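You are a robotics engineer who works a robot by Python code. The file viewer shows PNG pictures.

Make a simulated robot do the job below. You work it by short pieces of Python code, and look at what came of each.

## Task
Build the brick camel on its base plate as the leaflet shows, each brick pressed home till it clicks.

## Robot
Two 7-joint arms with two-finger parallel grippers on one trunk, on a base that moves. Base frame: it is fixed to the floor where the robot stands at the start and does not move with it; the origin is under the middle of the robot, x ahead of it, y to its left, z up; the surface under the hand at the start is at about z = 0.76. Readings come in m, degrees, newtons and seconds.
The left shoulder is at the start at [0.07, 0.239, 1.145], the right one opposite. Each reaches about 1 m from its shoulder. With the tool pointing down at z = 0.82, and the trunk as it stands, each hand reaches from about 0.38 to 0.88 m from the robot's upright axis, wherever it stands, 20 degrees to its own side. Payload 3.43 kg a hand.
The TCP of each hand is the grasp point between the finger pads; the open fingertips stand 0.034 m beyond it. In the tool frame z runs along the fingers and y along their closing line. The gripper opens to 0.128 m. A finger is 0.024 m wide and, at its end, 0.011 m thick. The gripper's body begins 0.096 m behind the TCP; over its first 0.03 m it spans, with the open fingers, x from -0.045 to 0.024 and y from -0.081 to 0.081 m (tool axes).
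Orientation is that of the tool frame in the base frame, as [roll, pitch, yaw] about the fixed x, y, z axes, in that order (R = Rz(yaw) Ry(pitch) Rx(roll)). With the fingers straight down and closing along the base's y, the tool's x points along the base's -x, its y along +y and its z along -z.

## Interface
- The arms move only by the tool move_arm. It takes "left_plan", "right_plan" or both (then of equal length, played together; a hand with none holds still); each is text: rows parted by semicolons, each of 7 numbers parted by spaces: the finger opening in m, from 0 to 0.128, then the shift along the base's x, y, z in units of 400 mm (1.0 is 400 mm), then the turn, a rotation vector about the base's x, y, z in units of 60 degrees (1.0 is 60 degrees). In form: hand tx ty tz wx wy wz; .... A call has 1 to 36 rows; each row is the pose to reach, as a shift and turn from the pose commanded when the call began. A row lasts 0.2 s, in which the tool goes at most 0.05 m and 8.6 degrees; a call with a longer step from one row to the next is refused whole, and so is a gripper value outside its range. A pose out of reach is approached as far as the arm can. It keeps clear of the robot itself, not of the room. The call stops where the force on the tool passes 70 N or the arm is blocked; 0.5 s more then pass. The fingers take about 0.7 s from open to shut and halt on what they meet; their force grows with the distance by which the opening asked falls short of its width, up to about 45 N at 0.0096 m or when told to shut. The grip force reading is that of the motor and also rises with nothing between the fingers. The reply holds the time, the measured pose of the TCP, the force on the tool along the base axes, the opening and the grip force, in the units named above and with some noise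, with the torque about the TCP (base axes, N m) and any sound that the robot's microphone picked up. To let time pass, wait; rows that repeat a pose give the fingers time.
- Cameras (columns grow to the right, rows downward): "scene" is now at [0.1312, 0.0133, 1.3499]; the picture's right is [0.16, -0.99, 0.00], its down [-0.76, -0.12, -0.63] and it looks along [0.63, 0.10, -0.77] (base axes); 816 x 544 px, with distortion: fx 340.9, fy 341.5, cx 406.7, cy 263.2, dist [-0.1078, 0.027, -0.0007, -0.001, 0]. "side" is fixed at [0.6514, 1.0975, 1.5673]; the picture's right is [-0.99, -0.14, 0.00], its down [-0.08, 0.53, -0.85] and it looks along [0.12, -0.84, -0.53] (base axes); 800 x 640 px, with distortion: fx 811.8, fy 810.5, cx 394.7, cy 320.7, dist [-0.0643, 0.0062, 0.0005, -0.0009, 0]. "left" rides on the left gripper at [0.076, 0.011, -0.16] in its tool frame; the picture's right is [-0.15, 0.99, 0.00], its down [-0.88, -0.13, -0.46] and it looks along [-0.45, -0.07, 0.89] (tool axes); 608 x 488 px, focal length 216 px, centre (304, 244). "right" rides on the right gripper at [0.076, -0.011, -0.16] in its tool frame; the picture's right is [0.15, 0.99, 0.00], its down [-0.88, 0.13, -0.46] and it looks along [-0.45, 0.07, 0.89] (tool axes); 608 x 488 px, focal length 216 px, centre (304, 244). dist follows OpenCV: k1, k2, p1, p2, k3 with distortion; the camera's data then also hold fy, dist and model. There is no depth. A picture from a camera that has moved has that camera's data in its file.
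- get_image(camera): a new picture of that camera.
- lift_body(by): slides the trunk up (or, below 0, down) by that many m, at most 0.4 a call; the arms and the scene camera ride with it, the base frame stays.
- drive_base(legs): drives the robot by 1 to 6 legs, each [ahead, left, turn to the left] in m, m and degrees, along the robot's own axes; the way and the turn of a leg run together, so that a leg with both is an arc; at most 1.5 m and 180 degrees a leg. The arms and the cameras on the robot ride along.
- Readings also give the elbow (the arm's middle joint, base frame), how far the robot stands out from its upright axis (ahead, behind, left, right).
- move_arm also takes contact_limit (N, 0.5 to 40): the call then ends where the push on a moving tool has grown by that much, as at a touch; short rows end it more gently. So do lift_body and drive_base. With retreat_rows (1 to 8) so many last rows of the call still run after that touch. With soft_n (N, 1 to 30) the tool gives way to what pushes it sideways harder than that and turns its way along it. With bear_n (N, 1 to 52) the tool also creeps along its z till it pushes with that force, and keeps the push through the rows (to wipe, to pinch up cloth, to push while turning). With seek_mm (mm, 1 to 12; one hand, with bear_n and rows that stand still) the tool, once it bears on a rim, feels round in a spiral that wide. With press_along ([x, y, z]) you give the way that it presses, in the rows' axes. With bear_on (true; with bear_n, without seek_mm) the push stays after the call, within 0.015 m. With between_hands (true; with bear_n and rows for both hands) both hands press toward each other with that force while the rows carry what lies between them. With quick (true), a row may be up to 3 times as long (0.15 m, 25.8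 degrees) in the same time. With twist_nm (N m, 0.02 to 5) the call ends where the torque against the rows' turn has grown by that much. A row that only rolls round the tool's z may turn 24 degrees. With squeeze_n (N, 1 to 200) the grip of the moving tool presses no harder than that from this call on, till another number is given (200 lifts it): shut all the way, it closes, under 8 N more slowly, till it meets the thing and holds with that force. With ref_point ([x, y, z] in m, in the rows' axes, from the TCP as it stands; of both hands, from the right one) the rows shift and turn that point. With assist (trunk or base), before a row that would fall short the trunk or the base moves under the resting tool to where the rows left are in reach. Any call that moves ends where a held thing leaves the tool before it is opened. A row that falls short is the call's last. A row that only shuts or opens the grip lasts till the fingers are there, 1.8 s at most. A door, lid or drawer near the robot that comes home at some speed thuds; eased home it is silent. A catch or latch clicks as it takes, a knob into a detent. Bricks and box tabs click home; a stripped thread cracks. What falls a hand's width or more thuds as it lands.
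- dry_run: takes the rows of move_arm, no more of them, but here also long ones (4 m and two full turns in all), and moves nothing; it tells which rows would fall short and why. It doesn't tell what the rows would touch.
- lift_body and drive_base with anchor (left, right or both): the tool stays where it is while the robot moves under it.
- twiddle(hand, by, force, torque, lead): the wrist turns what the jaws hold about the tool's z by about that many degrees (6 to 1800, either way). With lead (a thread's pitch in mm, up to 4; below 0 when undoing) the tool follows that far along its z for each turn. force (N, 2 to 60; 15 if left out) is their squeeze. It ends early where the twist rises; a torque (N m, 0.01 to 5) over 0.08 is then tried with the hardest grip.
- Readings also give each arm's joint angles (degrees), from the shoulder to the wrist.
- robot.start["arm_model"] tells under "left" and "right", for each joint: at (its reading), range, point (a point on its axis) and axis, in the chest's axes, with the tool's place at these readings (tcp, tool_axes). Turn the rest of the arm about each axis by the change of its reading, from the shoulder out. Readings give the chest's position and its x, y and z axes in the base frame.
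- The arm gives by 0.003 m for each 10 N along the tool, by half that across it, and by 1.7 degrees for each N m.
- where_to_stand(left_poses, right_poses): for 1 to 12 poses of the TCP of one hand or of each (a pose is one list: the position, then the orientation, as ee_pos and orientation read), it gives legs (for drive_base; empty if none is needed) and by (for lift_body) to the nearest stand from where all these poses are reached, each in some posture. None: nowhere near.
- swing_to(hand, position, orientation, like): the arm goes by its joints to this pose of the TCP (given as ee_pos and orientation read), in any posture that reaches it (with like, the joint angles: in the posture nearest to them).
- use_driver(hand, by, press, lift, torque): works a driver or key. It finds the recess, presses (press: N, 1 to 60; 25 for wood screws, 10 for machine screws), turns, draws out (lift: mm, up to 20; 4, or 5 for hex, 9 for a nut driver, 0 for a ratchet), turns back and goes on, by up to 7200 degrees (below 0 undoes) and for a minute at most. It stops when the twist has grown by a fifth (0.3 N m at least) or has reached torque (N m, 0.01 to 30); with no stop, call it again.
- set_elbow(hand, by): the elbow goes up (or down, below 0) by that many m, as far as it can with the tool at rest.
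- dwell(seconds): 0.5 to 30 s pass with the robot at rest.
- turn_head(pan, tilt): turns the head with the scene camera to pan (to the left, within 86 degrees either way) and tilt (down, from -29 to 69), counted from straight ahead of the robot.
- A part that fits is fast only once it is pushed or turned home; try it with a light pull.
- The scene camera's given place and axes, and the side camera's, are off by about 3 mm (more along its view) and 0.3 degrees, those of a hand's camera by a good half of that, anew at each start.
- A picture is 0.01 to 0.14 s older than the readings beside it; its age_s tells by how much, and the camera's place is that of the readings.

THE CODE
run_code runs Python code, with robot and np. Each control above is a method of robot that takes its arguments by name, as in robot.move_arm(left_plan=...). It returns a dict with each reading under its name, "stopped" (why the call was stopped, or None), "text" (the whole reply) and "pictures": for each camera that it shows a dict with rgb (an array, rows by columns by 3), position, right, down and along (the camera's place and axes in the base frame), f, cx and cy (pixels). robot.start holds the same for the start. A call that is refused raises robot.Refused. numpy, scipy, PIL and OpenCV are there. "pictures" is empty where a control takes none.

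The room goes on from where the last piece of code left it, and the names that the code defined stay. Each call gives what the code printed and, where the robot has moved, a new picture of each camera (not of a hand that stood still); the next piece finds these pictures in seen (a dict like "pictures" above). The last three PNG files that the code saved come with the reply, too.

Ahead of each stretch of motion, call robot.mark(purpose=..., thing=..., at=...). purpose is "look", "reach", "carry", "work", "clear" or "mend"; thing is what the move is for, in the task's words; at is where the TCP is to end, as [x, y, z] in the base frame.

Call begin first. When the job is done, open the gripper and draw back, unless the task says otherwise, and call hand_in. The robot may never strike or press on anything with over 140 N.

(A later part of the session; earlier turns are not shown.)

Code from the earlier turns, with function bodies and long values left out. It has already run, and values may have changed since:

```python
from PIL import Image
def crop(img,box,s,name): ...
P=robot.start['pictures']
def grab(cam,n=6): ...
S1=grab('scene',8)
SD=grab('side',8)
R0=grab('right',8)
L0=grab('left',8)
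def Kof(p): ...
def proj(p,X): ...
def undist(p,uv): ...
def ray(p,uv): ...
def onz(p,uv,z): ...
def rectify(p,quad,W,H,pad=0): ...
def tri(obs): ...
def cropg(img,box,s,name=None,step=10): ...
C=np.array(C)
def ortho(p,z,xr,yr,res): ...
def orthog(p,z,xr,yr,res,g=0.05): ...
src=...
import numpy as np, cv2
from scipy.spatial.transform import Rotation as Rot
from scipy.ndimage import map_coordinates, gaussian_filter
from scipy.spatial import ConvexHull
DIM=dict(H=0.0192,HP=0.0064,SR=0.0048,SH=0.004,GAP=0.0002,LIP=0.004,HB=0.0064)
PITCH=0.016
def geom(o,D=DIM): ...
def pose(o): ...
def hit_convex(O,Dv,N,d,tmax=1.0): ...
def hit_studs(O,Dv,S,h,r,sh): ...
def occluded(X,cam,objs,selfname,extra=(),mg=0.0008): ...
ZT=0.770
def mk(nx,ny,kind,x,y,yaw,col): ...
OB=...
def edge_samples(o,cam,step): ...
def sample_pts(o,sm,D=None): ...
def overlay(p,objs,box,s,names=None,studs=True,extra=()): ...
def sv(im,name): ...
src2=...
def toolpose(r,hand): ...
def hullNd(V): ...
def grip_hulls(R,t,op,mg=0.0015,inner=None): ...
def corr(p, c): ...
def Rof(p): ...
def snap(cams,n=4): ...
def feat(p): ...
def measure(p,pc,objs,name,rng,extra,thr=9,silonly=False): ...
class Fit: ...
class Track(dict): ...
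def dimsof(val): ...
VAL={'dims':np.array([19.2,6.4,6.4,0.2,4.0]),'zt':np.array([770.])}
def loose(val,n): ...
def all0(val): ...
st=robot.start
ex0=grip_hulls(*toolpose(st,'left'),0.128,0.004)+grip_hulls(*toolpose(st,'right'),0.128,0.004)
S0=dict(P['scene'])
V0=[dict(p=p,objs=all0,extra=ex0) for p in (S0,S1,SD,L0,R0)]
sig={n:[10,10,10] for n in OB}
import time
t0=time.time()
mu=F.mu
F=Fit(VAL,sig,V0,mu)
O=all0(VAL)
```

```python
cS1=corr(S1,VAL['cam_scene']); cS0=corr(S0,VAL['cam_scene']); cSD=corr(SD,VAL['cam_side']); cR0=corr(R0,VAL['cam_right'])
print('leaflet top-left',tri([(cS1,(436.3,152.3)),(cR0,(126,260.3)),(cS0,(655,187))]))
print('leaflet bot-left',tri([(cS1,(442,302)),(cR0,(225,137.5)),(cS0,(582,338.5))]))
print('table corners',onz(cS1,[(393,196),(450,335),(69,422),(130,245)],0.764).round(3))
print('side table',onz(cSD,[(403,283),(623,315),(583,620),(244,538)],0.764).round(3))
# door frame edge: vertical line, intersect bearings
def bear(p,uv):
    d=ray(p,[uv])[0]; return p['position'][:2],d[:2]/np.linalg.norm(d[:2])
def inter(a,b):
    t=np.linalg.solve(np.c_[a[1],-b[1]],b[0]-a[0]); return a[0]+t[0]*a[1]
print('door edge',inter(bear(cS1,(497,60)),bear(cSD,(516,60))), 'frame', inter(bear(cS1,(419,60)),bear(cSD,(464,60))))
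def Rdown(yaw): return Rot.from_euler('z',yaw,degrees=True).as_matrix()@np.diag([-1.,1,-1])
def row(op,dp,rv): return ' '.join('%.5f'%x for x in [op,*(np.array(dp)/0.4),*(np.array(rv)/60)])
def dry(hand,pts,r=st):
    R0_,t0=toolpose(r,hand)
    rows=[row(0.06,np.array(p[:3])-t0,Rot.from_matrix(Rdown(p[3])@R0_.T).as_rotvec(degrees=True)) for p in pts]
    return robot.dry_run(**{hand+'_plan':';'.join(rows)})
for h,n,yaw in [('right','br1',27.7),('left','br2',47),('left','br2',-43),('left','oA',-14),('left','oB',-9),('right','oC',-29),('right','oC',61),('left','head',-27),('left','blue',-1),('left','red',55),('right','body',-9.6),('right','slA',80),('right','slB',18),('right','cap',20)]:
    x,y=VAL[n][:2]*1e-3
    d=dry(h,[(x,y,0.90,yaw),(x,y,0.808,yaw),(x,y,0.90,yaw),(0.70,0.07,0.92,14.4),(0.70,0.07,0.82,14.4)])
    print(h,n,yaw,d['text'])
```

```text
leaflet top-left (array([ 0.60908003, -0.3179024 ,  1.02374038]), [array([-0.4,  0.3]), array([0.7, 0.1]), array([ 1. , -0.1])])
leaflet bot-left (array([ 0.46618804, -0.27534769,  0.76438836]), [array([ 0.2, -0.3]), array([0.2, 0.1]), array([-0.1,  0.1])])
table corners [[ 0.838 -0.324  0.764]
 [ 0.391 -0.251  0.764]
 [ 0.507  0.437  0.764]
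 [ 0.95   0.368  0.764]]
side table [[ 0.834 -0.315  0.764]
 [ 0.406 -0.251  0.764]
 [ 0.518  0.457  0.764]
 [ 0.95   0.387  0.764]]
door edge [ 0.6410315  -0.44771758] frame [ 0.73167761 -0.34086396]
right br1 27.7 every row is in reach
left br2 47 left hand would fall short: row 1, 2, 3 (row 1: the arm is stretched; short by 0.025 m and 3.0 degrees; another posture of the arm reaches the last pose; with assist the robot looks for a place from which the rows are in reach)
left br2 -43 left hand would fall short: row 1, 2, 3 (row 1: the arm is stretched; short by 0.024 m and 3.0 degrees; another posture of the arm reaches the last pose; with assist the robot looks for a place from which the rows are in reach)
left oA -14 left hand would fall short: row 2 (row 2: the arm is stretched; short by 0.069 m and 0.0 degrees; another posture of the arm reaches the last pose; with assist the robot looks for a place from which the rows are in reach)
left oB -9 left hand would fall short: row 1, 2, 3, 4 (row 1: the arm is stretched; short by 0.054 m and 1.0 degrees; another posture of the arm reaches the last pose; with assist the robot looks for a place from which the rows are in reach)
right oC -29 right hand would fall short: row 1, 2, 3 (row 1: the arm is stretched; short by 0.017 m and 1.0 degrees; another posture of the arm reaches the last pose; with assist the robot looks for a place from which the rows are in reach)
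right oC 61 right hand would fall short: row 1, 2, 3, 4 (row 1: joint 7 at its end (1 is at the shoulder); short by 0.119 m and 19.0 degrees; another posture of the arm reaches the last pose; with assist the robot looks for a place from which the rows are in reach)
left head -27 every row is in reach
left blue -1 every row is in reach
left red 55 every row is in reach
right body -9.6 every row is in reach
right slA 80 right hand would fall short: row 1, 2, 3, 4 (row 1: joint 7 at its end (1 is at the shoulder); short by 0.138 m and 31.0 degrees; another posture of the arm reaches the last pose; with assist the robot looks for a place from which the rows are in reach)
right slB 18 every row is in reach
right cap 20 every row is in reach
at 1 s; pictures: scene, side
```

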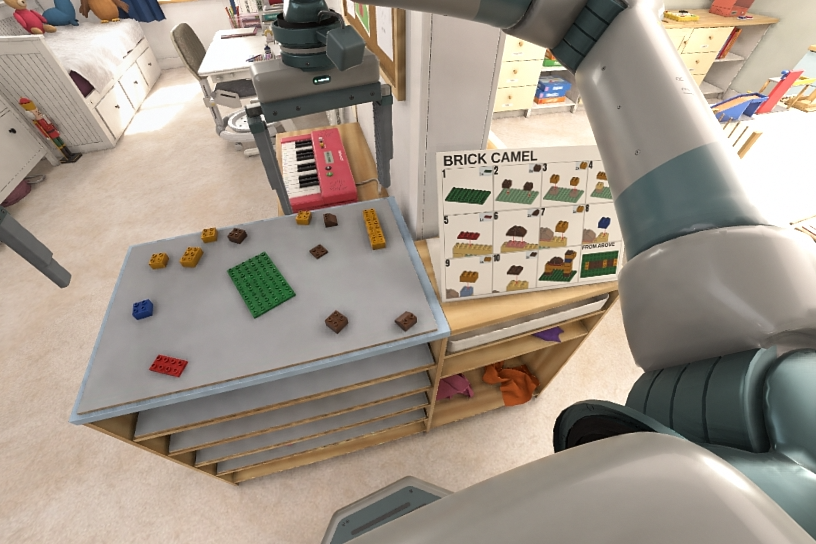

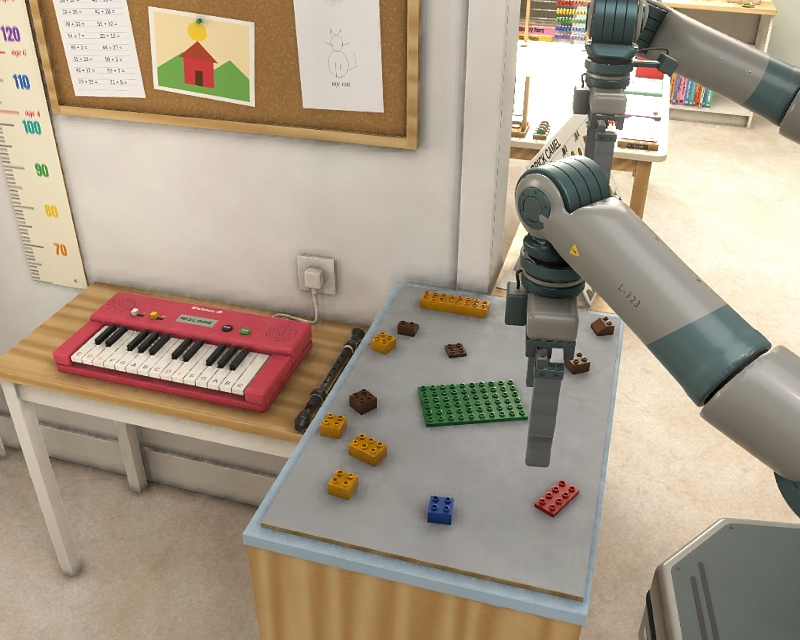

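```python
bx,by,bh=0.07,-0.012,-9.5
def tocur(p):
    R=Rot.from_euler('z',-bh,degrees=True).as_matrix()
    q=R@(np.array(p[:3])-[bx,by,0]); return (*q,p[3]-bh)
def dry2(L,Rr,r=st):
    kw={}
    for hand,pts in(('left',L),('right',Rr)):
        R0_,t0=toolpose(r,hand)
        kw[hand+'_plan']=';'.join(row(0.06,np.array(p[:3])-t0,Rot.from_matrix(Rdown(p[3])@R0_.T).as_rotvec(degrees=True)) for p in pts)
    return robot.dry_run(**kw)
park=(0.24,-0.52,0.98,-60)
for n,yaw in [('br1',27.7),('br2',47),('oA',-14),('oB',-9),('oC',-29),('head',-27),('blue',-1),('red',55),('body',-9.6),('slA',80),('slB',18),('cap',20)]:
    x,y=VAL[n][:2]*1e-3
    L=[(0.70,0.07,0.94,14.4),(x,y,0.88,yaw),(x,y,0.803,yaw),(x,y,0.88,yaw),(0.72,0.08,0.95,14.4),(0.63,0.055,0.815,14.4)]
    d=dry2([tocur(p) for p in L],[tocur(park)]*len(L))
    print(n,yaw,d['text'])
print(tri([(cS1,(590,146)),(cS0,(812,226))]))
print(onz(cS1,[(442,302),(617,279),(617,290)],0.764))
```

```text
br1 27.7 right hand would fall short: row 1, 2 (row 1: joint 4 at its end (1 is at the shoulder); short by 0.151 m and 16.0 degrees; the last pose is in reach with the trunk moved by -0.05 m; with assist the robot looks for a place from which the rows are in reach)
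br2 47 right hand would fall short: row 1, 2, 3 (row 1: joint 4 at its end (1 is at the shoulder); short by 0.151 m and 16.0 degrees; the last pose is in reach with the trunk moved by -0.05 m; with assist the robot looks for a place from which the rows are in reach)
oA -14 right hand would fall short: row 1, 2 (row 1: joint 4 at its end (1 is at the shoulder); short by 0.151 m and 16.0 degrees; the last pose is in reach with the trunk moved by -0.05 m; with assist the robot looks for a place from which the rows are in reach)
oB -9 right hand would fall short: row 1, 2 (row 1: joint 4 at its end (1 is at the shoulder); short by 0.151 m and 16.0 degrees; the last pose is in reach with the trunk moved by -0.05 m; with assist the robot looks for a place from which the rows are in reach)
oC -29 right hand would fall short: row 1, 2 (row 1: joint 4 at its end (1 is at the shoulder); short by 0.151 m and 16.0 degrees; the last pose is in reach with the trunk moved by -0.05 m; with assist the robot looks for a place from which the rows are in reach)
head -27 right hand would fall short: row 1, 2 (row 1: joint 4 at its end (1 is at the shoulder); short by 0.151 m and 16.0 degrees; the last pose is in reach with the trunk moved by -0.05 m; with assist the robot looks for a place from which the rows are in reach)
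blue -1 right hand would fall short: row 1, 2 (row 1: joint 4 at its end (1 is at the shoulder); short by 0.151 m and 16.0 degrees; the last pose is in reach with the trunk moved by -0.05 m; with assist the robot looks for a place from which the rows are in reach)
red 55 right hand would fall short: row 1, 2 (row 1: joint 4 at its end (1 is at the shoulder); short by 0.151 m and 16.0 degrees; the last pose is in reach with the trunk moved by -0.05 m; with assist the robot looks for a place from which the rows are in reach)
body -9.6 right hand would fall short: row 1, 2 (row 1: joint 4 at its end (1 is at the shoulder); short by 0.151 m and 16.0 degrees; the last pose is in reach with the trunk moved by -0.05 m; with assist the robot looks for a place from which the rows are in reach)
slA 80 right hand would fall short: row 1, 2 (row 1: joint 4 at its end (1 is at the shoulder); short by 0.151 m and 16.0 degrees; the last pose is in reach with the trunk moved by -0.05 m; with assist the robot looks for a place from which the rows are in reach)
slB 18 right hand would fall short: row 1, 2 (row 1: joint 4 at its end (1 is at the shoulder); short by 0.151 m and 16.0 degrees; the last pose is in reach with the trunk moved by -0.05 m; with assist the robot looks for a place from which the rows are in reach)
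cap 20 right hand would fall short: row 1, 2, 3 (row 1: joint 4 at its end (1 is at the shoulder); short by 0.151 m and 16.0 degrees; the last pose is in reach with the trunk moved by -0.05 m; with assist the robot looks for a place from which the rows are in reach)
(array([-0.12022965,  0.33373191,  1.54749142]), [array([ 4. , -7.9]), array([-13.2,   7.9])])
[[ 0.46605281 -0.27471752  0.764     ]
 [ 0.34761263 -0.67272706  0.764     ]
 [ 0.32459129 -0.64743722  0.764     ]]
at 1 s; pictures: scene, side
```

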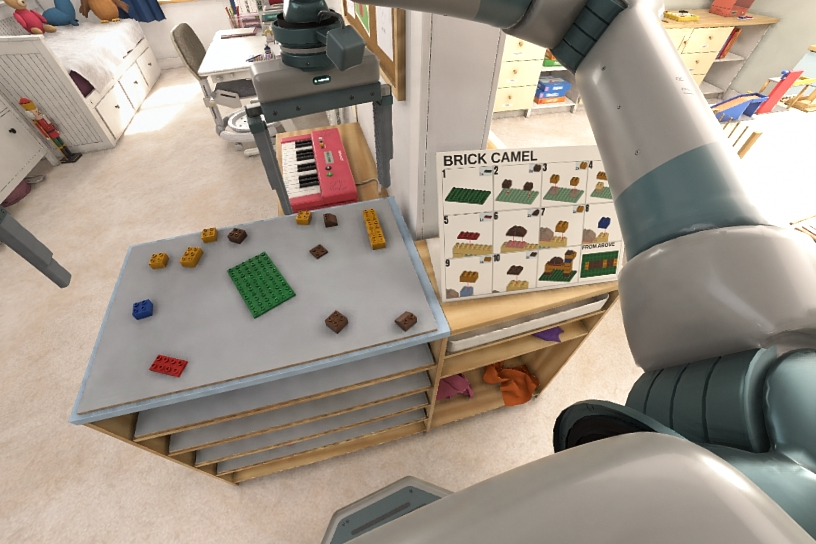

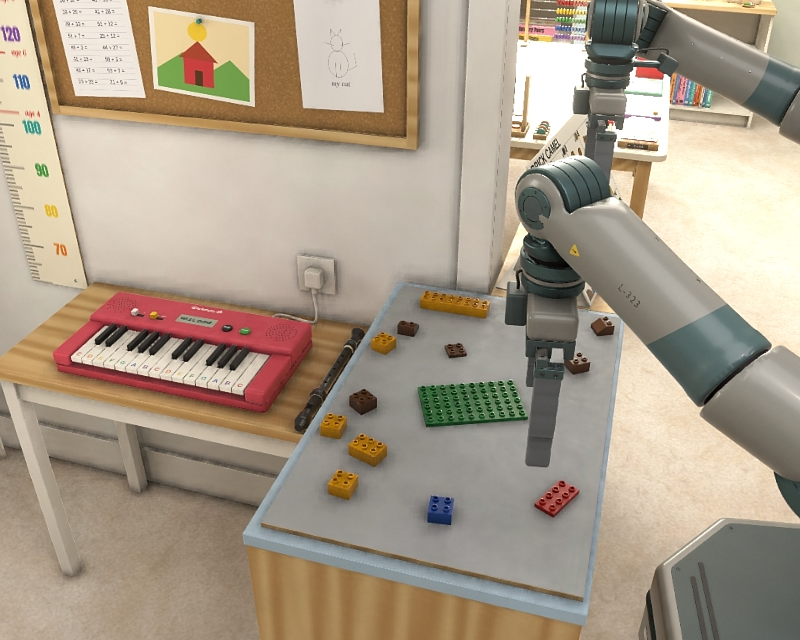

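```python
for park in [(0.38,-0.55,1.10,-45),(0.33,-0.60,1.10,-55),(0.40,-0.52,1.10,-30)]:
    a=np.array([0.555,-0.203,1.095,-9.5]); b=np.array(park)
    Rr=[tocur(a+(b-a)*s) for s in np.linspace(0.1,1,10)]
    R0_,t0=toolpose(st,'right')
    d=robot.dry_run(right_plan=';'.join(row(0.128,np.array(p[:3])-t0,Rot.from_matrix(Rdown(p[3])@R0_.T).as_rotvec(degrees=True)) for p in Rr))
    print(park,d['text'],d.keys())
```

```text
(0.38, -0.55, 1.1, -45) every row is in reach dict_keys(['stopped', 'text', 'every row is in reach', 'pictures'])
(0.33, -0.6, 1.1, -55) right hand would fall short: row 10 (row 10: joint 1, 6 at its end (1 is at the shoulder); short by 0.026 m and 3.0 degrees; another posture of the arm reaches the last pose; with assist the robot looks for a place from which the rows are in reach) dict_keys(['stopped', 'text', 'right hand would fall short', 'pictures'])
(0.4, -0.52, 1.1, -30) every row is in reach dict_keys(['stopped', 'text', 'every row is in reach', 'pictures'])
at 1 s; pictures: scene, side
```

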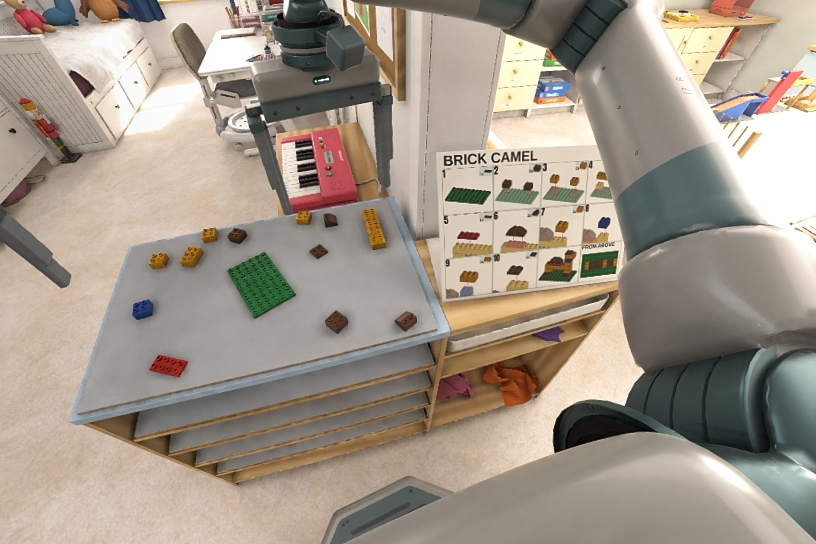

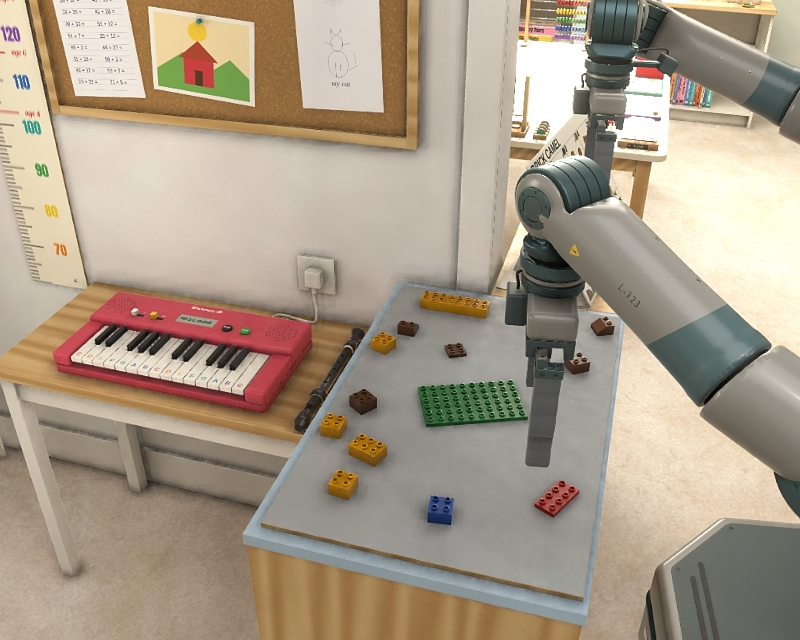

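```python
robot.mark(purpose="reach", thing="brown brick", at=[0.716,0.255,1.024])
r=robot.drive_base(legs=[[0.07,-0.006,-9.5]])
print(r['text'])
```

```text
clock: 3.2
left_ee_pos: [0.715, 0.258, 1.0231]
left_orientation: [-179.9, -0.2, 170.7]
left_contact_force: [-0.3, 0.3, 0.8]
left_wrist_torque: [-0.03, 0.03, 0.02]
left_opening: 0.1281
left_finger_force: 0.0
left_joint angles: [84.3, 53.8, -63.0, 99.7, 90.3, -112.5, 45.2]
left_elbow: [0.5029, 0.4907, 1.1313]
right_ee_pos: [0.5568, -0.2022, 1.0965]
right_orientation: [-179.9, -0.1, 170.7]
right_contact_force: [-0.1, -0.3, 0.6]
right_wrist_torque: [-0.01, 0.0, 0.0]
right_opening: 0.128
right_finger_force: 0.1
right_joint angles: [107.6, 30.9, -82.1, 111.0, -69.7, 100.0, -97.0]
right_elbow: [0.4297, -0.5106, 1.2656]
trunk travel left (down, up): [-0.625, 0.315]
robot x, y, heading: [0.0715, -0.011, -9.2]
stands out: [0.651, 0.299, 0.653, 0.501]
chest position: [0.075, -0.011, 1.1443]
chest axes: [[0.9868, -0.162, -0.0035], [0.162, 0.9868, -0.001], [0.0036, 0.0004, 1.0]]
head pan, tilt: [-25.0, 48.0]
at 3 s; pictures: scene, right, left, side
```

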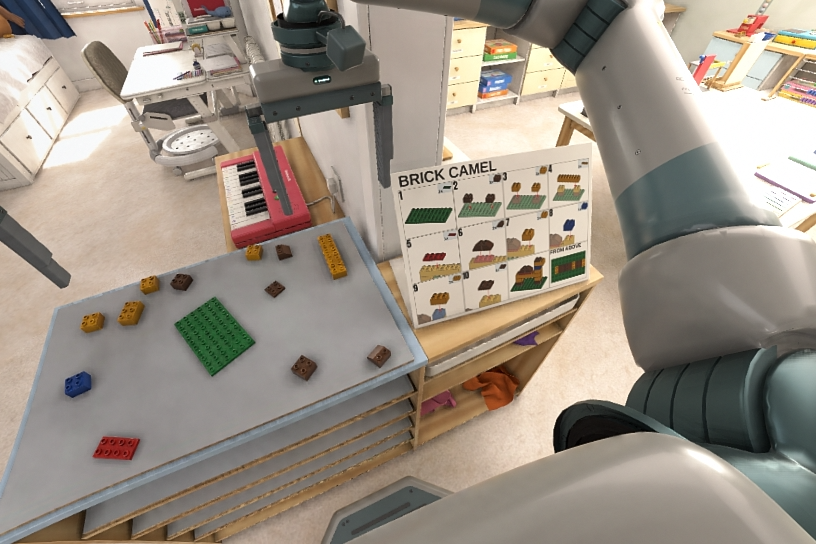

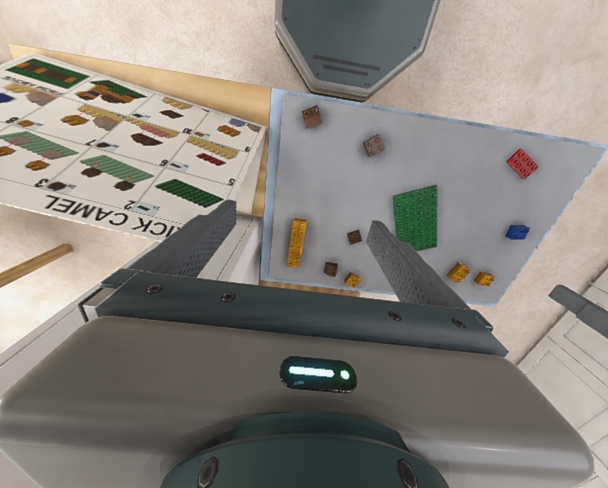

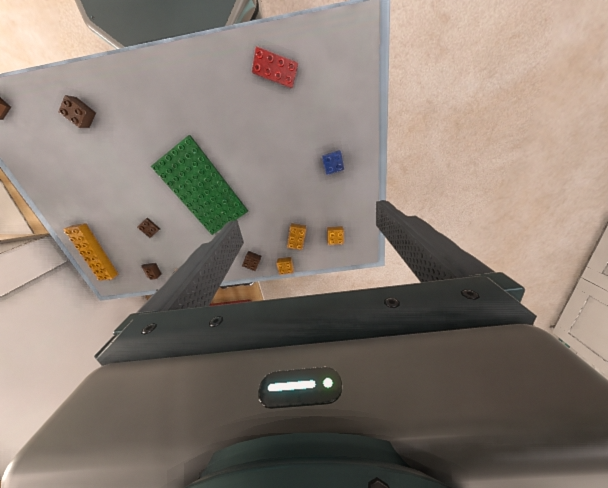

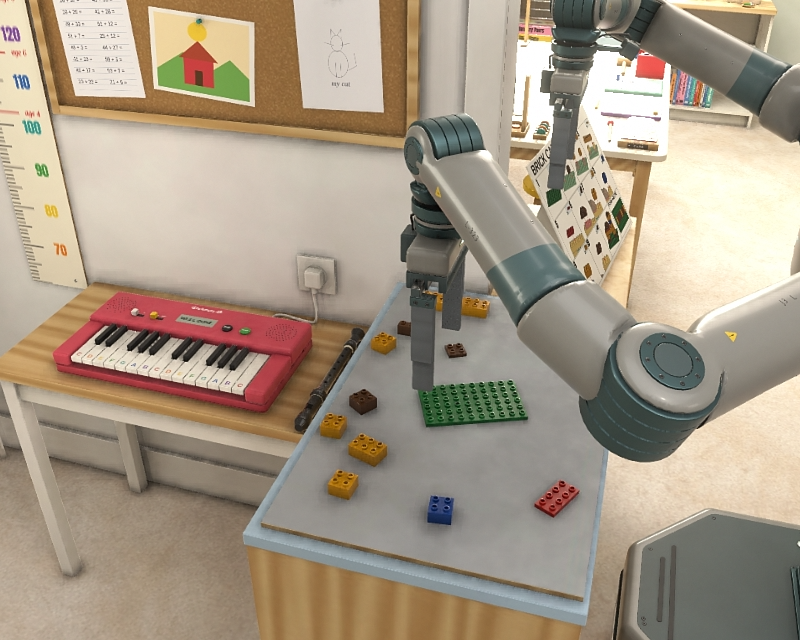

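```python
A1=snap(['scene','left','right','side'],6)
crop(A1['scene']['rgb'],(490,140,610,300),7,'a.png')
def exof(p,mg=0.003):
    e=[]
    for h,(R,t,op) in p['tool'].items(): e+=grip_hulls(R,t,op,mg)
    return e
print(A1['left']['tool'].keys())
def mkview(p,objs,jit=(.3,.3,.3,.04,.04,.04),**kw):
    v=dict(p=p,objs=objs,extra=exof(p),**kw)
    if jit is not None:
        k='j%d'%len([k for k in VAL if k[0]=='j']); VAL[k]=np.zeros(6); SIG[k]=list(jit); MU[k]=np.zeros(6); v['jit']=k
    return v
SIG=dict(sig); MU=dict(F.mu)
V1=[mkview(A1[c],all0) for c in('scene','left','right')]
F=Fit(VAL,SIG,V0+V1,MU).run((3,2,1.5,1.2)); F.show()
O=all0(VAL)
sv(overlay(F.cam(V1[1],VAL),O,(40,30,370,300),4,extra=V1[1]['extra']),'b.png')
im=np.rot90(A1['right']['rgb'][30:260,0:280],2).copy()
crop(im,(0,0,280,230),5,'c.png')
```

```text
dict_keys([])
n 6256 med 0.136 [('scene', 849, 0.14), ('scene', 801, 0.1), ('side', 1315, 0.14), ('left', 499, 0.16), ('right', 470, 0.17), ('scene', 892, 0.11), ('left', 813, 0.18), ('right', 617, 0.18)]
base [673.28  65.29  14.34] +- [0.8  0.88 0.09]
br1 [502.48 -59.78  27.86] +- [0.76 0.77 0.44]
br2 [842.76  93.83  46.96] +- [0.9  1.04 0.69]
oA [837.91 282.46 -13.77] +- [0.95 1.05 0.58]
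oB [876.49 159.54  -8.92] +- [0.93 1.07 0.68]
oC [835.52 -74.99 -29.18] +- [0.91 1.04 0.94]
head [816.31 205.99 -27.15] +- [0.91 1.02 0.42]
blue [699.86 312.42  -1.2 ] +- [0.89 0.95 0.39]
red [543.97 262.34  55.15] +- [0.82 0.83 0.18]
body [ 722.24 -223.79   -9.68] +- [0.88 0.96 0.13]
slA [ 799.55 -135.53  -99.88] +- [0.9  1.01 0.62]
slB [ 450.48 -184.84   17.69] +- [0.78 0.78 0.48]
cap [709.63 -78.97  19.61] +- [0.84 0.93 0.63]
zt [767.3] +- [1.28]
cam_scene [3.36 3.57 0.33 0.35 0.03 0.  ] +- [0.74 1.05 1.1  0.04 0.06 0.06]
cam_side [ 0.57  1.91  4.86 -0.06 -0.13 -0.14] +- [1.58 1.31 1.48 0.03 0.06 0.05]
cam_left [-2.7   0.57  0.8  -0.2  -0.03  0.07] +- [0.87 0.97 1.2  0.05 0.05 0.07]
cam_right [ 1.22  1.8  -1.94 -0.05  0.04 -0.07] +- [0.83 1.03 1.15 0.08 0.06 0.07]
j0 [-0.47  0.14 -0.07 -0.01  0.03 -0.02] +- [0.42 0.41 0.39 0.03 0.03 0.03]
dims [18.6   5.62  5.83  0.61  6.62] +- [0.11 0.19 0.15 0.06 0.3 ]
j1 [ 0.09 -0.09  0.09 -0.01 -0.01 -0.01] +- [0.25 0.26 0.25 0.02 0.02 0.02]
j2 [ 0.97 -0.29 -0.24 -0.03 -0.08  0.01] +- [0.23 0.23 0.23 0.03 0.02 0.03]
j3 [ 0.18 -0.61 -0.24 -0.12 -0.03  0.03] +- [0.24 0.25 0.25 0.03 0.03 0.03]
at 3 s; pictures: a.png, b.png, c.png
```

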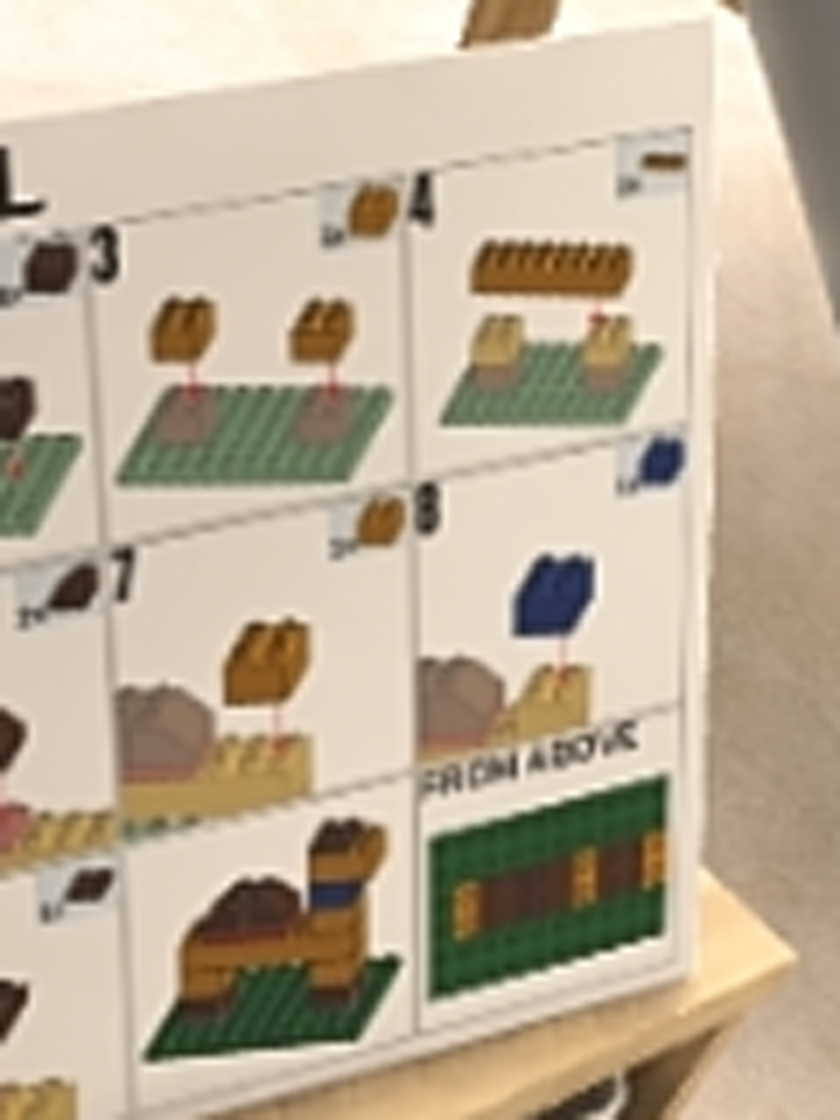

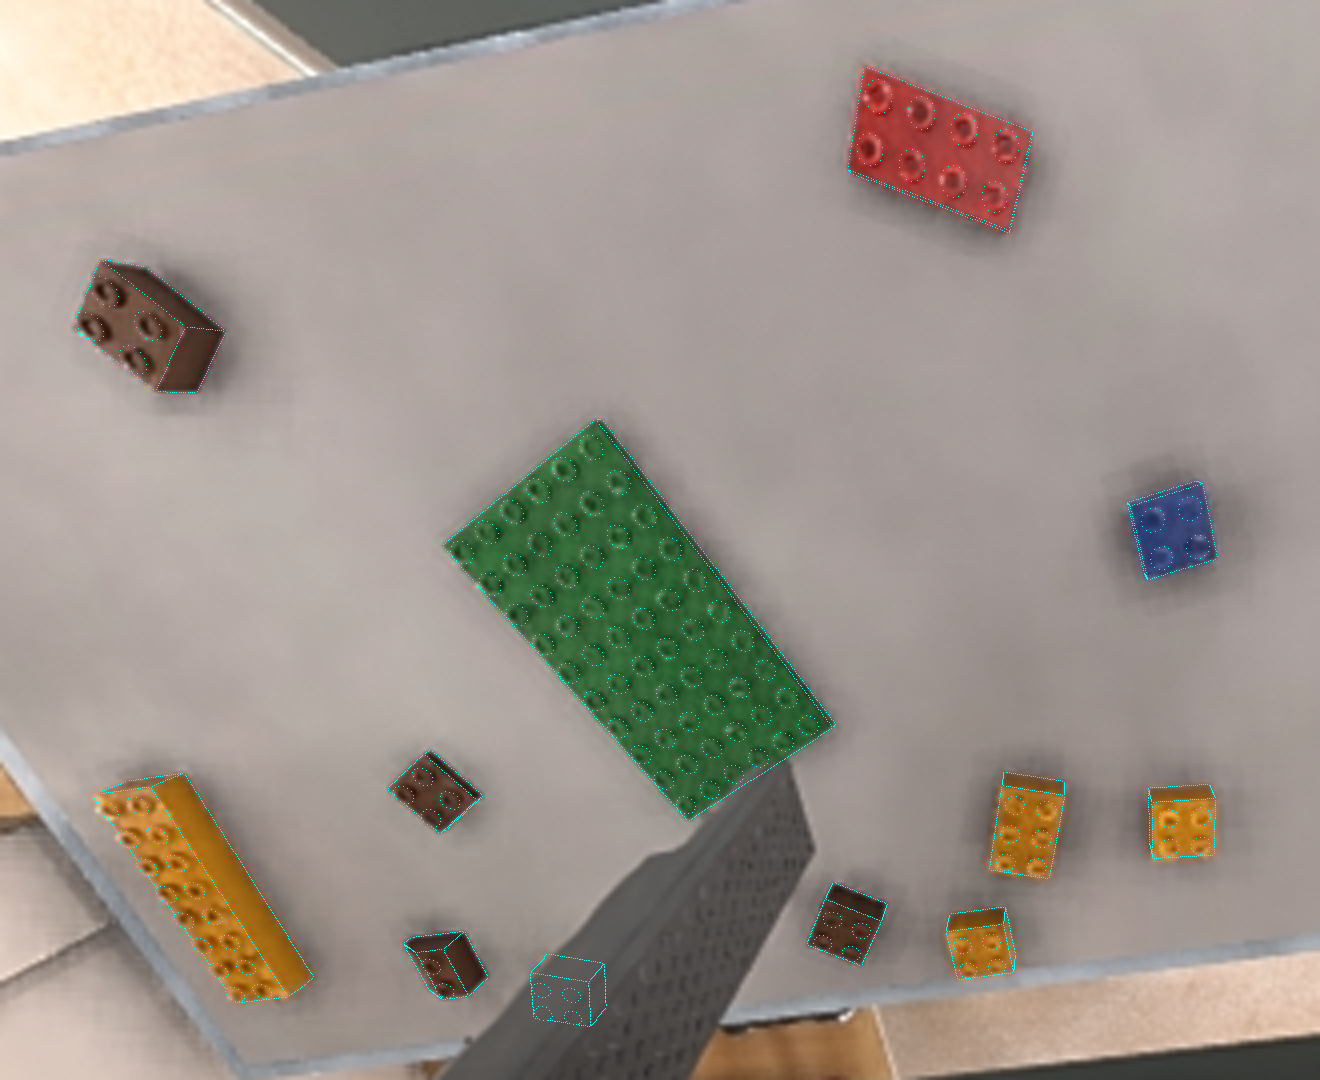

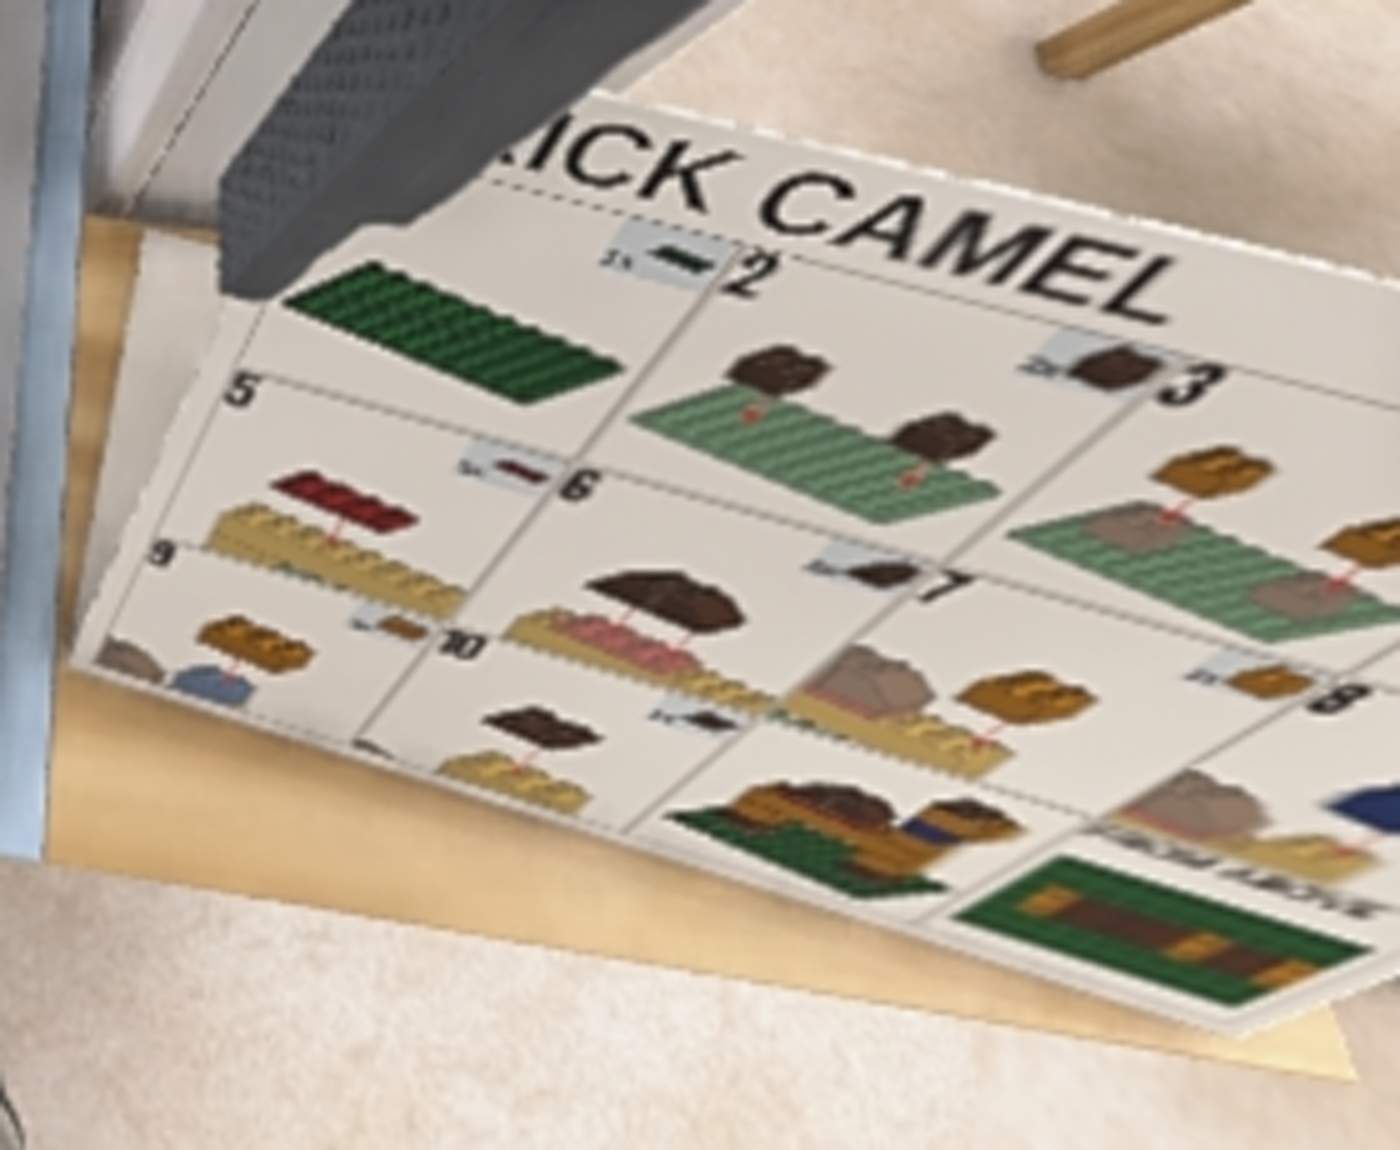

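```python
src3=r'''
from scipy.interpolate import PchipInterpolator
LAST=dict(r=None)
def keep(r,show=True,hand='left'):
    LAST['r']=r
    if show:
        known=('left_','right_','clock','trunk travel','robot x','stands out','chest ','head pan')
        other=[l for l in r['text'].split('\n') if not l.startswith(known)]
        print('t',r['clock'],'pos',r[hand+'_ee_pos'],'ori',r[hand+'_orientation'],'F',r[hand+'_contact_force'],'T',r[hand+'_wrist_torque'],'op',r[hand+'_opening'],'grip',r[hand+'_finger_force'],'| stopped:',r['stopped'],'|',other)
    return r
def yawof(R): return np.degrees(np.arctan2(-R[1,0],-R[0,0]))
def smooth_path(p0,way,blend=0.04,N=400):
    # polyline with rounded corners
    pts=[np.array(p0,float)]+[np.array(w,float) for w in way]; out=[pts[0]]
    for i in range(1,len(pts)-1):
        a,b,c=pts[i-1],pts[i],pts[i+1]; la,lc=np.linalg.norm(b-a),np.linalg.norm(c-b)
        bl=blend[i-1] if np.ndim(blend) else blend
        s=b+(a-b)/la*min(bl,la*0.5); e=b+(c-b)/lc*min(bl,lc*0.5)
        for u in np.linspace(0,1,12): out.append((1-u)**2*s+2*u*(1-u)*b+u*u*e)
    out.append(pts[-1]); out=np.array(out)
    d=np.r_[0,np.cumsum(np.linalg.norm(np.diff(out,axis=0),axis=1))]
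    return out,d
def ease(n,a=0.3):
    t=np.linspace(0,1,401); v=np.clip(np.minimum(t/a,(1-t)/a),0,1)+0.08; s=np.cumsum(v); s=(s-s[0])/(s[-1]-s[0])
    return np.interp(np.arange(1,n+1)/n,t,s)
def plan(start,way,R1,op0,op1,n=None,blend=0.04,vmax=0.045,wmax=8.0,rot=(0,1),opn=(0,1),nmin=2):
    R0,p0=start; out,d=smooth_path(p0,way,blend)
    rv=Rot.from_matrix(R1@R0.T).as_rotvec(degrees=True)
    for m in ([n] if n else range(nmin,37)):
        s=ease(m); Pp=np.stack([np.interp(s*d[-1],d,out[:,i]) for i in range(3)],1)
        fr=np.clip((s-rot[0])/(rot[1]-rot[0]),0,1); fo=np.clip((s-opn[0])/(opn[1]-opn[0]),0,1)
        if np.linalg.norm(np.diff(np.r_[[p0],Pp],axis=0),axis=1).max()<=vmax and np.abs(np.diff(np.r_[0,fr])).max()*np.linalg.norm(rv)<=wmax: break
    return [row(op0+(op1-op0)*o,p-p0,rv*f) for p,f,o in zip(Pp,fr,fo)]
def cur(hand='left'): return toolpose(LAST['r'],hand)
'''
open('bm3.py','w').write(src3); exec(src3)
LAST['r']=r
for k in range(3):
    q=robot.get_image(camera='left'); print(q['pictures']['left']['position'],q['pictures']['left']['along'],list(q.keys()))
for rr,p in((st,L0),(r,A1['left'])):
    R_,t_=toolpose(rr,'left'); print((p['position']-t_)@R_, (Rof(p)@R_).round(4))
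x,y,yw=VAL['br2']; tgt=[x*1e-3,y*1e-3,0.852]
Lp=plan(cur(),[[tgt[0]-0.01,tgt[1]+0.012,0.90],tgt],Rdown(yw),0.128,0.056,blend=0.05,n=13)
Rp=plan(cur('right'),[[0.38,-0.55,1.10]],Rdown(-45),0.128,0.128,n=13)
print(robot.dry_run(left_plan=';'.join(Lp),right_plan=';'.join(Rp))['text'])
robot.mark(purpose="reach", thing="brown brick", at=tgt)
r=keep(robot.move_arm(left_plan=';'.join(Lp),right_plan=';'.join(Rp)))
print(r['text'])
```

```text
[0.6438 0.2796 1.1826] [ 0.4324 -0.1396 -0.8909] ['stopped', 'text', 'taken', 'pictures']
[0.6438 0.2796 1.1826] [ 0.4324 -0.1396 -0.8909] ['stopped', 'text', 'taken', 'pictures']
[0.6438 0.2796 1.1826] [ 0.4324 -0.1396 -0.8909] ['stopped', 'text', 'taken', 'pictures']
[ 0.07525145  0.0131562  -0.1573921 ] [[-0.1462  0.9893  0.0009]
 [-0.8803 -0.1297 -0.4564]
 [-0.4514 -0.0675  0.8898]]
[ 0.07431108  0.00953195 -0.15925846] [[-0.1458  0.9893 -0.0004]
 [-0.8798 -0.1299 -0.4572]
 [-0.4523 -0.0663  0.8894]]
every row is in reach
t 7.5 pos [0.8438, 0.0902, 0.8516] ori [-179.9, 0.1, -133.3] F [-0.3, 0.2, 0.3] T [0.01, -0.03, -0.01] op 0.0563 grip 0.1 | stopped: None | ["left joints allow a turn about the tool's z of: [260.0, -80.0]", "right joints allow a turn about the tool's z of: [270.0, -70.0]"]
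clock: 7.5
left_ee_pos: [0.8438, 0.0902, 0.8516]
left_orientation: [-179.9, 0.1, -133.3]
left_contact_force: [-0.3, 0.2, 0.3]
left_wrist_torque: [0.01, -0.03, -0.01]
left_opening: 0.0563
left_finger_force: 0.1
left_joint angles: [80.4, 28.1, -79.7, 67.6, 79.8, -91.8, 94.7]
left_elbow: [0.5921, 0.3217, 1.0852]
right_ee_pos: [0.377, -0.5503, 1.1034]
right_orientation: [179.8, -0.1, 135.2]
right_contact_force: [0.5, 0.3, 0.9]
right_wrist_torque: [-0.04, 0.01, -0.01]
right_opening: 0.128
right_finger_force: 0.0
right_joint angles: [112.5, 82.9, -79.7, 120.7, -69.4, 115.8, -101.6]
right_elbow: [0.1106, -0.6872, 1.1809]
left joints allow a turn about the tool's z of: [260.0, -80.0]
right joints allow a turn about the tool's z of: [270.0, -70.0]
trunk travel left (down, up): [-0.625, 0.315]
robot x, y, heading: [0.0715, -0.0109, -9.2]
stands out: [0.813, 0.299, 0.492, 0.736]
chest position: [0.0752, -0.014, 1.1436]
chest axes: [[0.9868, -0.162, -0.0037], [0.162, 0.9868, 0.0011], [0.0035, -0.0017, 1.0]]
head pan, tilt: [-25.0, 48.0]
at 8 s; pictures: scene, right, left, side
```

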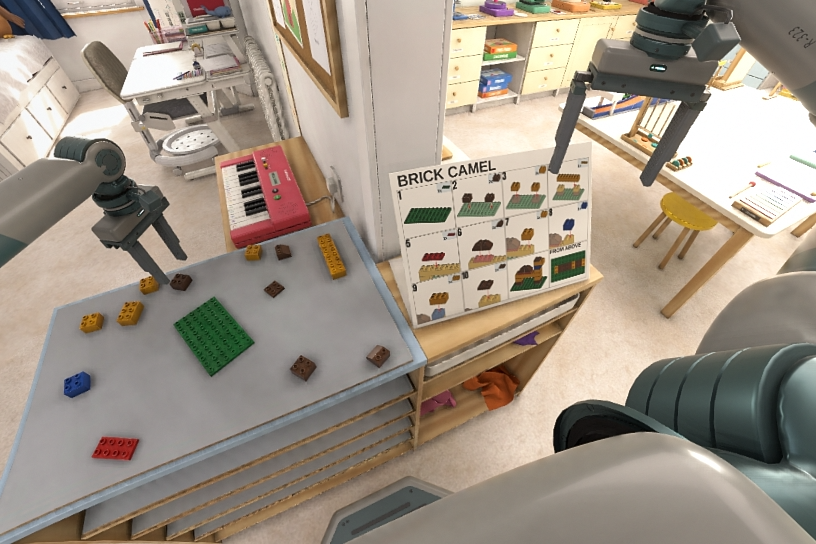

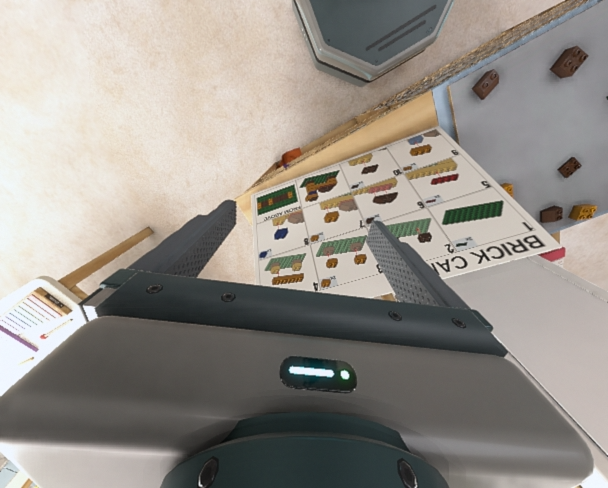

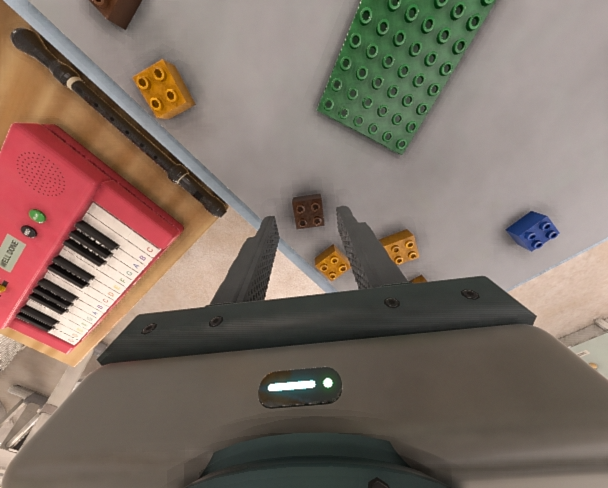

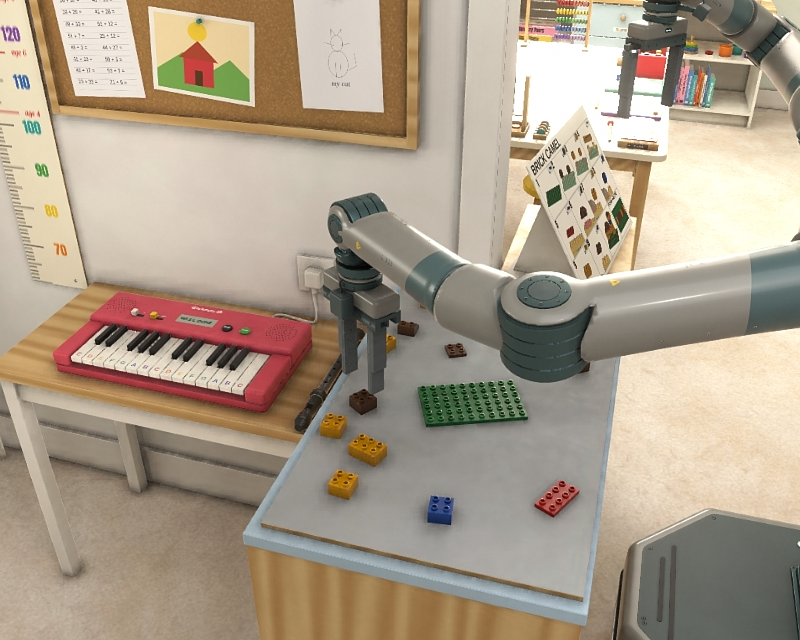

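```python
def mount(rr,p,h='left'):
    R_,t_=toolpose(rr,h); return (p['position']-t_)@R_, Rof(p)@R_
A2=snap(['left','scene','side'],4)
print(r['pictures'].keys())
for p in [r['pictures']['left'],A2['left']]:
    a,b=mount(r,p); print(p['position'],a.round(4),b.round(4).ravel())
a,b=mount(st,P['left']); print(a.round(4),b.round(4).ravel())
print(robot.get_image(camera='left')['text'])
```

```text
dict_keys([])
Traceback (most recent call last):
  File "code15", line 6, in <module>
    for p in [r['pictures']['left'],A2['left']]:
              ~~~~~~~~~~~~~^^^^^^^^
KeyError: 'left'
at 8 s; pictures: none, as the robot has not moved
```

```python
for p in [seen['left'] if 'left' in seen else A2['left'],A2['left']]:
    a,b=mount(r,p); print(p['position'],a.round(4),b.round(4).ravel())
a,b=mount(st,P['left']); print(P['left']['position'],a.round(4),b.round(4).ravel())
print(L0['position'])
print(robot.get_image(camera='left')['text'])
r=keep(robot.dwell(seconds=0.5)); print(r['chest position'])
p=robot.get_image(camera='left')['pictures']['left']
a,b=mount(r,p); print(p['position'],a.round(4),b.round(4).ravel())
```

```text
[0.7842 0.0432 1.0101] [ 0.0748  0.0109 -0.1587] [-0.1448  0.9895 -0.001  -0.8803 -0.1293 -0.4564 -0.4517 -0.0651  0.8898]
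[0.7842 0.0432 1.0101] [ 0.0748  0.0109 -0.1587] [-0.1448  0.9895 -0.001  -0.8803 -0.1293 -0.4564 -0.4517 -0.0651  0.8898]
[0.5176 0.3836 1.1822] [ 0.0758  0.0133 -0.1576] [-0.1462  0.9893 -0.0001 -0.8798 -0.1301 -0.4572 -0.4523 -0.0668  0.8894]
[0.5181 0.3835 1.182 ]
taken
t 8.0 pos [0.8431, 0.0921, 0.8514] ori [-179.9, 0.1, -133.3] F [0.1, -0.5, -0.4] T [0.05, -0.01, -0.03] op 0.0563 grip 0.2 | stopped: None | []
[0.0752, -0.014, 1.1436]
[0.7833 0.044  1.0114] [ 0.0757  0.0103 -0.1602] [-0.1456  0.9893  0.0009 -0.8807 -0.1292 -0.4558 -0.4508 -0.0672  0.8901]
at 8 s; pictures: scene, side
```

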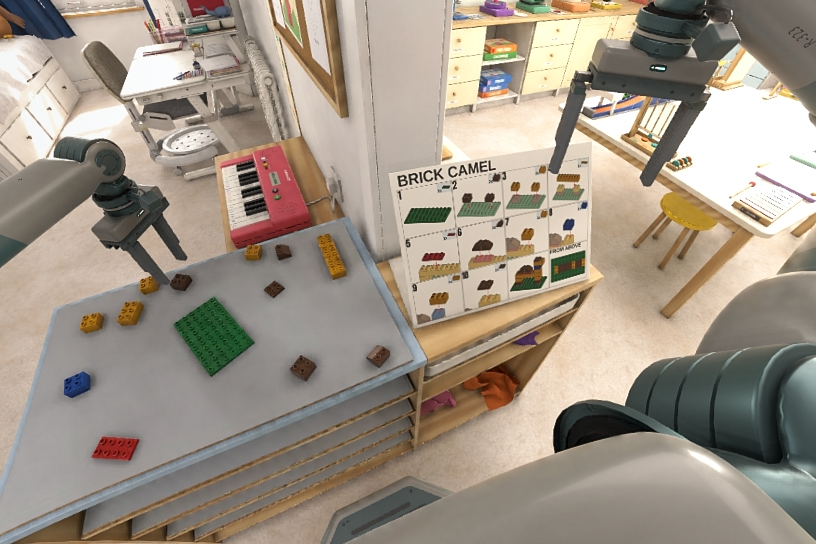

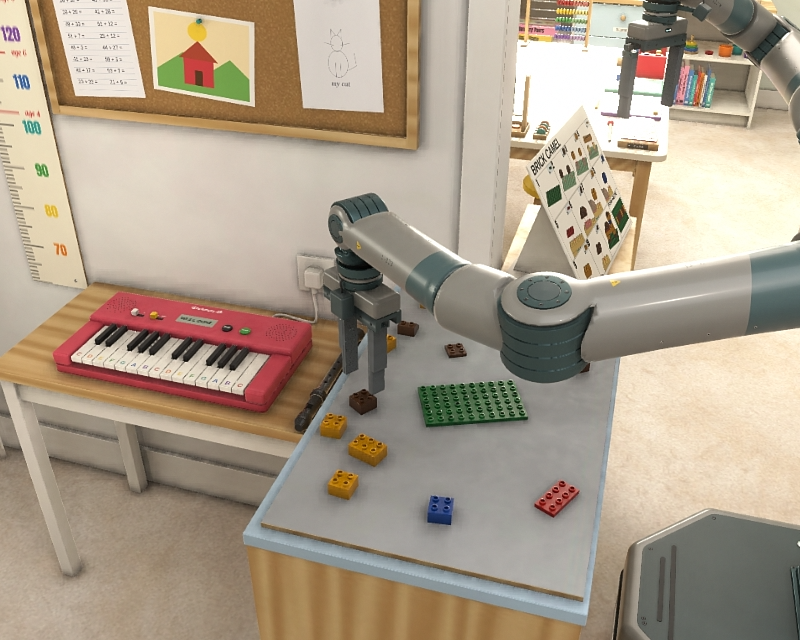

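```python
A3=snap(['left','scene','side'],4)
def shift(a,b,box):
    x0,y0,x1,y1=box
    f=lambda im: cv2.cvtColor(im[y0:y1,x0:x1],cv2.COLOR_RGB2GRAY).astype(np.float32)
    W=np.eye(2,3,dtype=np.float32)
    cc,W=cv2.findTransformECC(f(a),f(b),W,cv2.MOTION_TRANSLATION,(3,100,1e-6),None,1)
    return W[:,2].round(3),round(cc,4)
print(shift(A2['left']['rgb'],A3['left']['rgb'],(310,5,500,160)), shift(A2['left']['rgb'],A3['left']['rgb'],(120,50,210,130)), shift(A2['left']['rgb'],A3['left']['rgb'],(285,185,332,235)))
print(shift(A2['side']['rgb'],A3['side']['rgb'],(325,200,400,380)))
print(shift(A2['scene']['rgb'],A3['scene']['rgb'],(160,280,400,390)), A2['scene']['position'],A3['scene']['position'])
for k in range(3):
    q=robot.get_image(camera='left'); print(q['pictures']['left']['position'],q['pictures']['left']['along'],q['pictures']['left']['age_s'])
```

```text
(array([-0.727,  0.648], dtype=float32), 0.9872) (array([-0.472,  0.601], dtype=float32), 0.9342) (array([-0.464,  0.487], dtype=float32), 0.9153)
(array([ 0.415, -0.026], dtype=float32), 0.9819)
(array([-0.008,  0.018], dtype=float32), 0.998) [ 0.1899 -0.0669  1.3526] [ 0.1899 -0.067   1.3526]
[0.7833 0.044  1.0114] [ 0.3602  0.2821 -0.8891] 0.036
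[0.7833 0.044  1.0114] [ 0.3602  0.2821 -0.8891] 0.036
[0.7833 0.044  1.0114] [ 0.3602  0.2821 -0.8891] 0.036
at 8 s; pictures: none, as the robot has not moved
```

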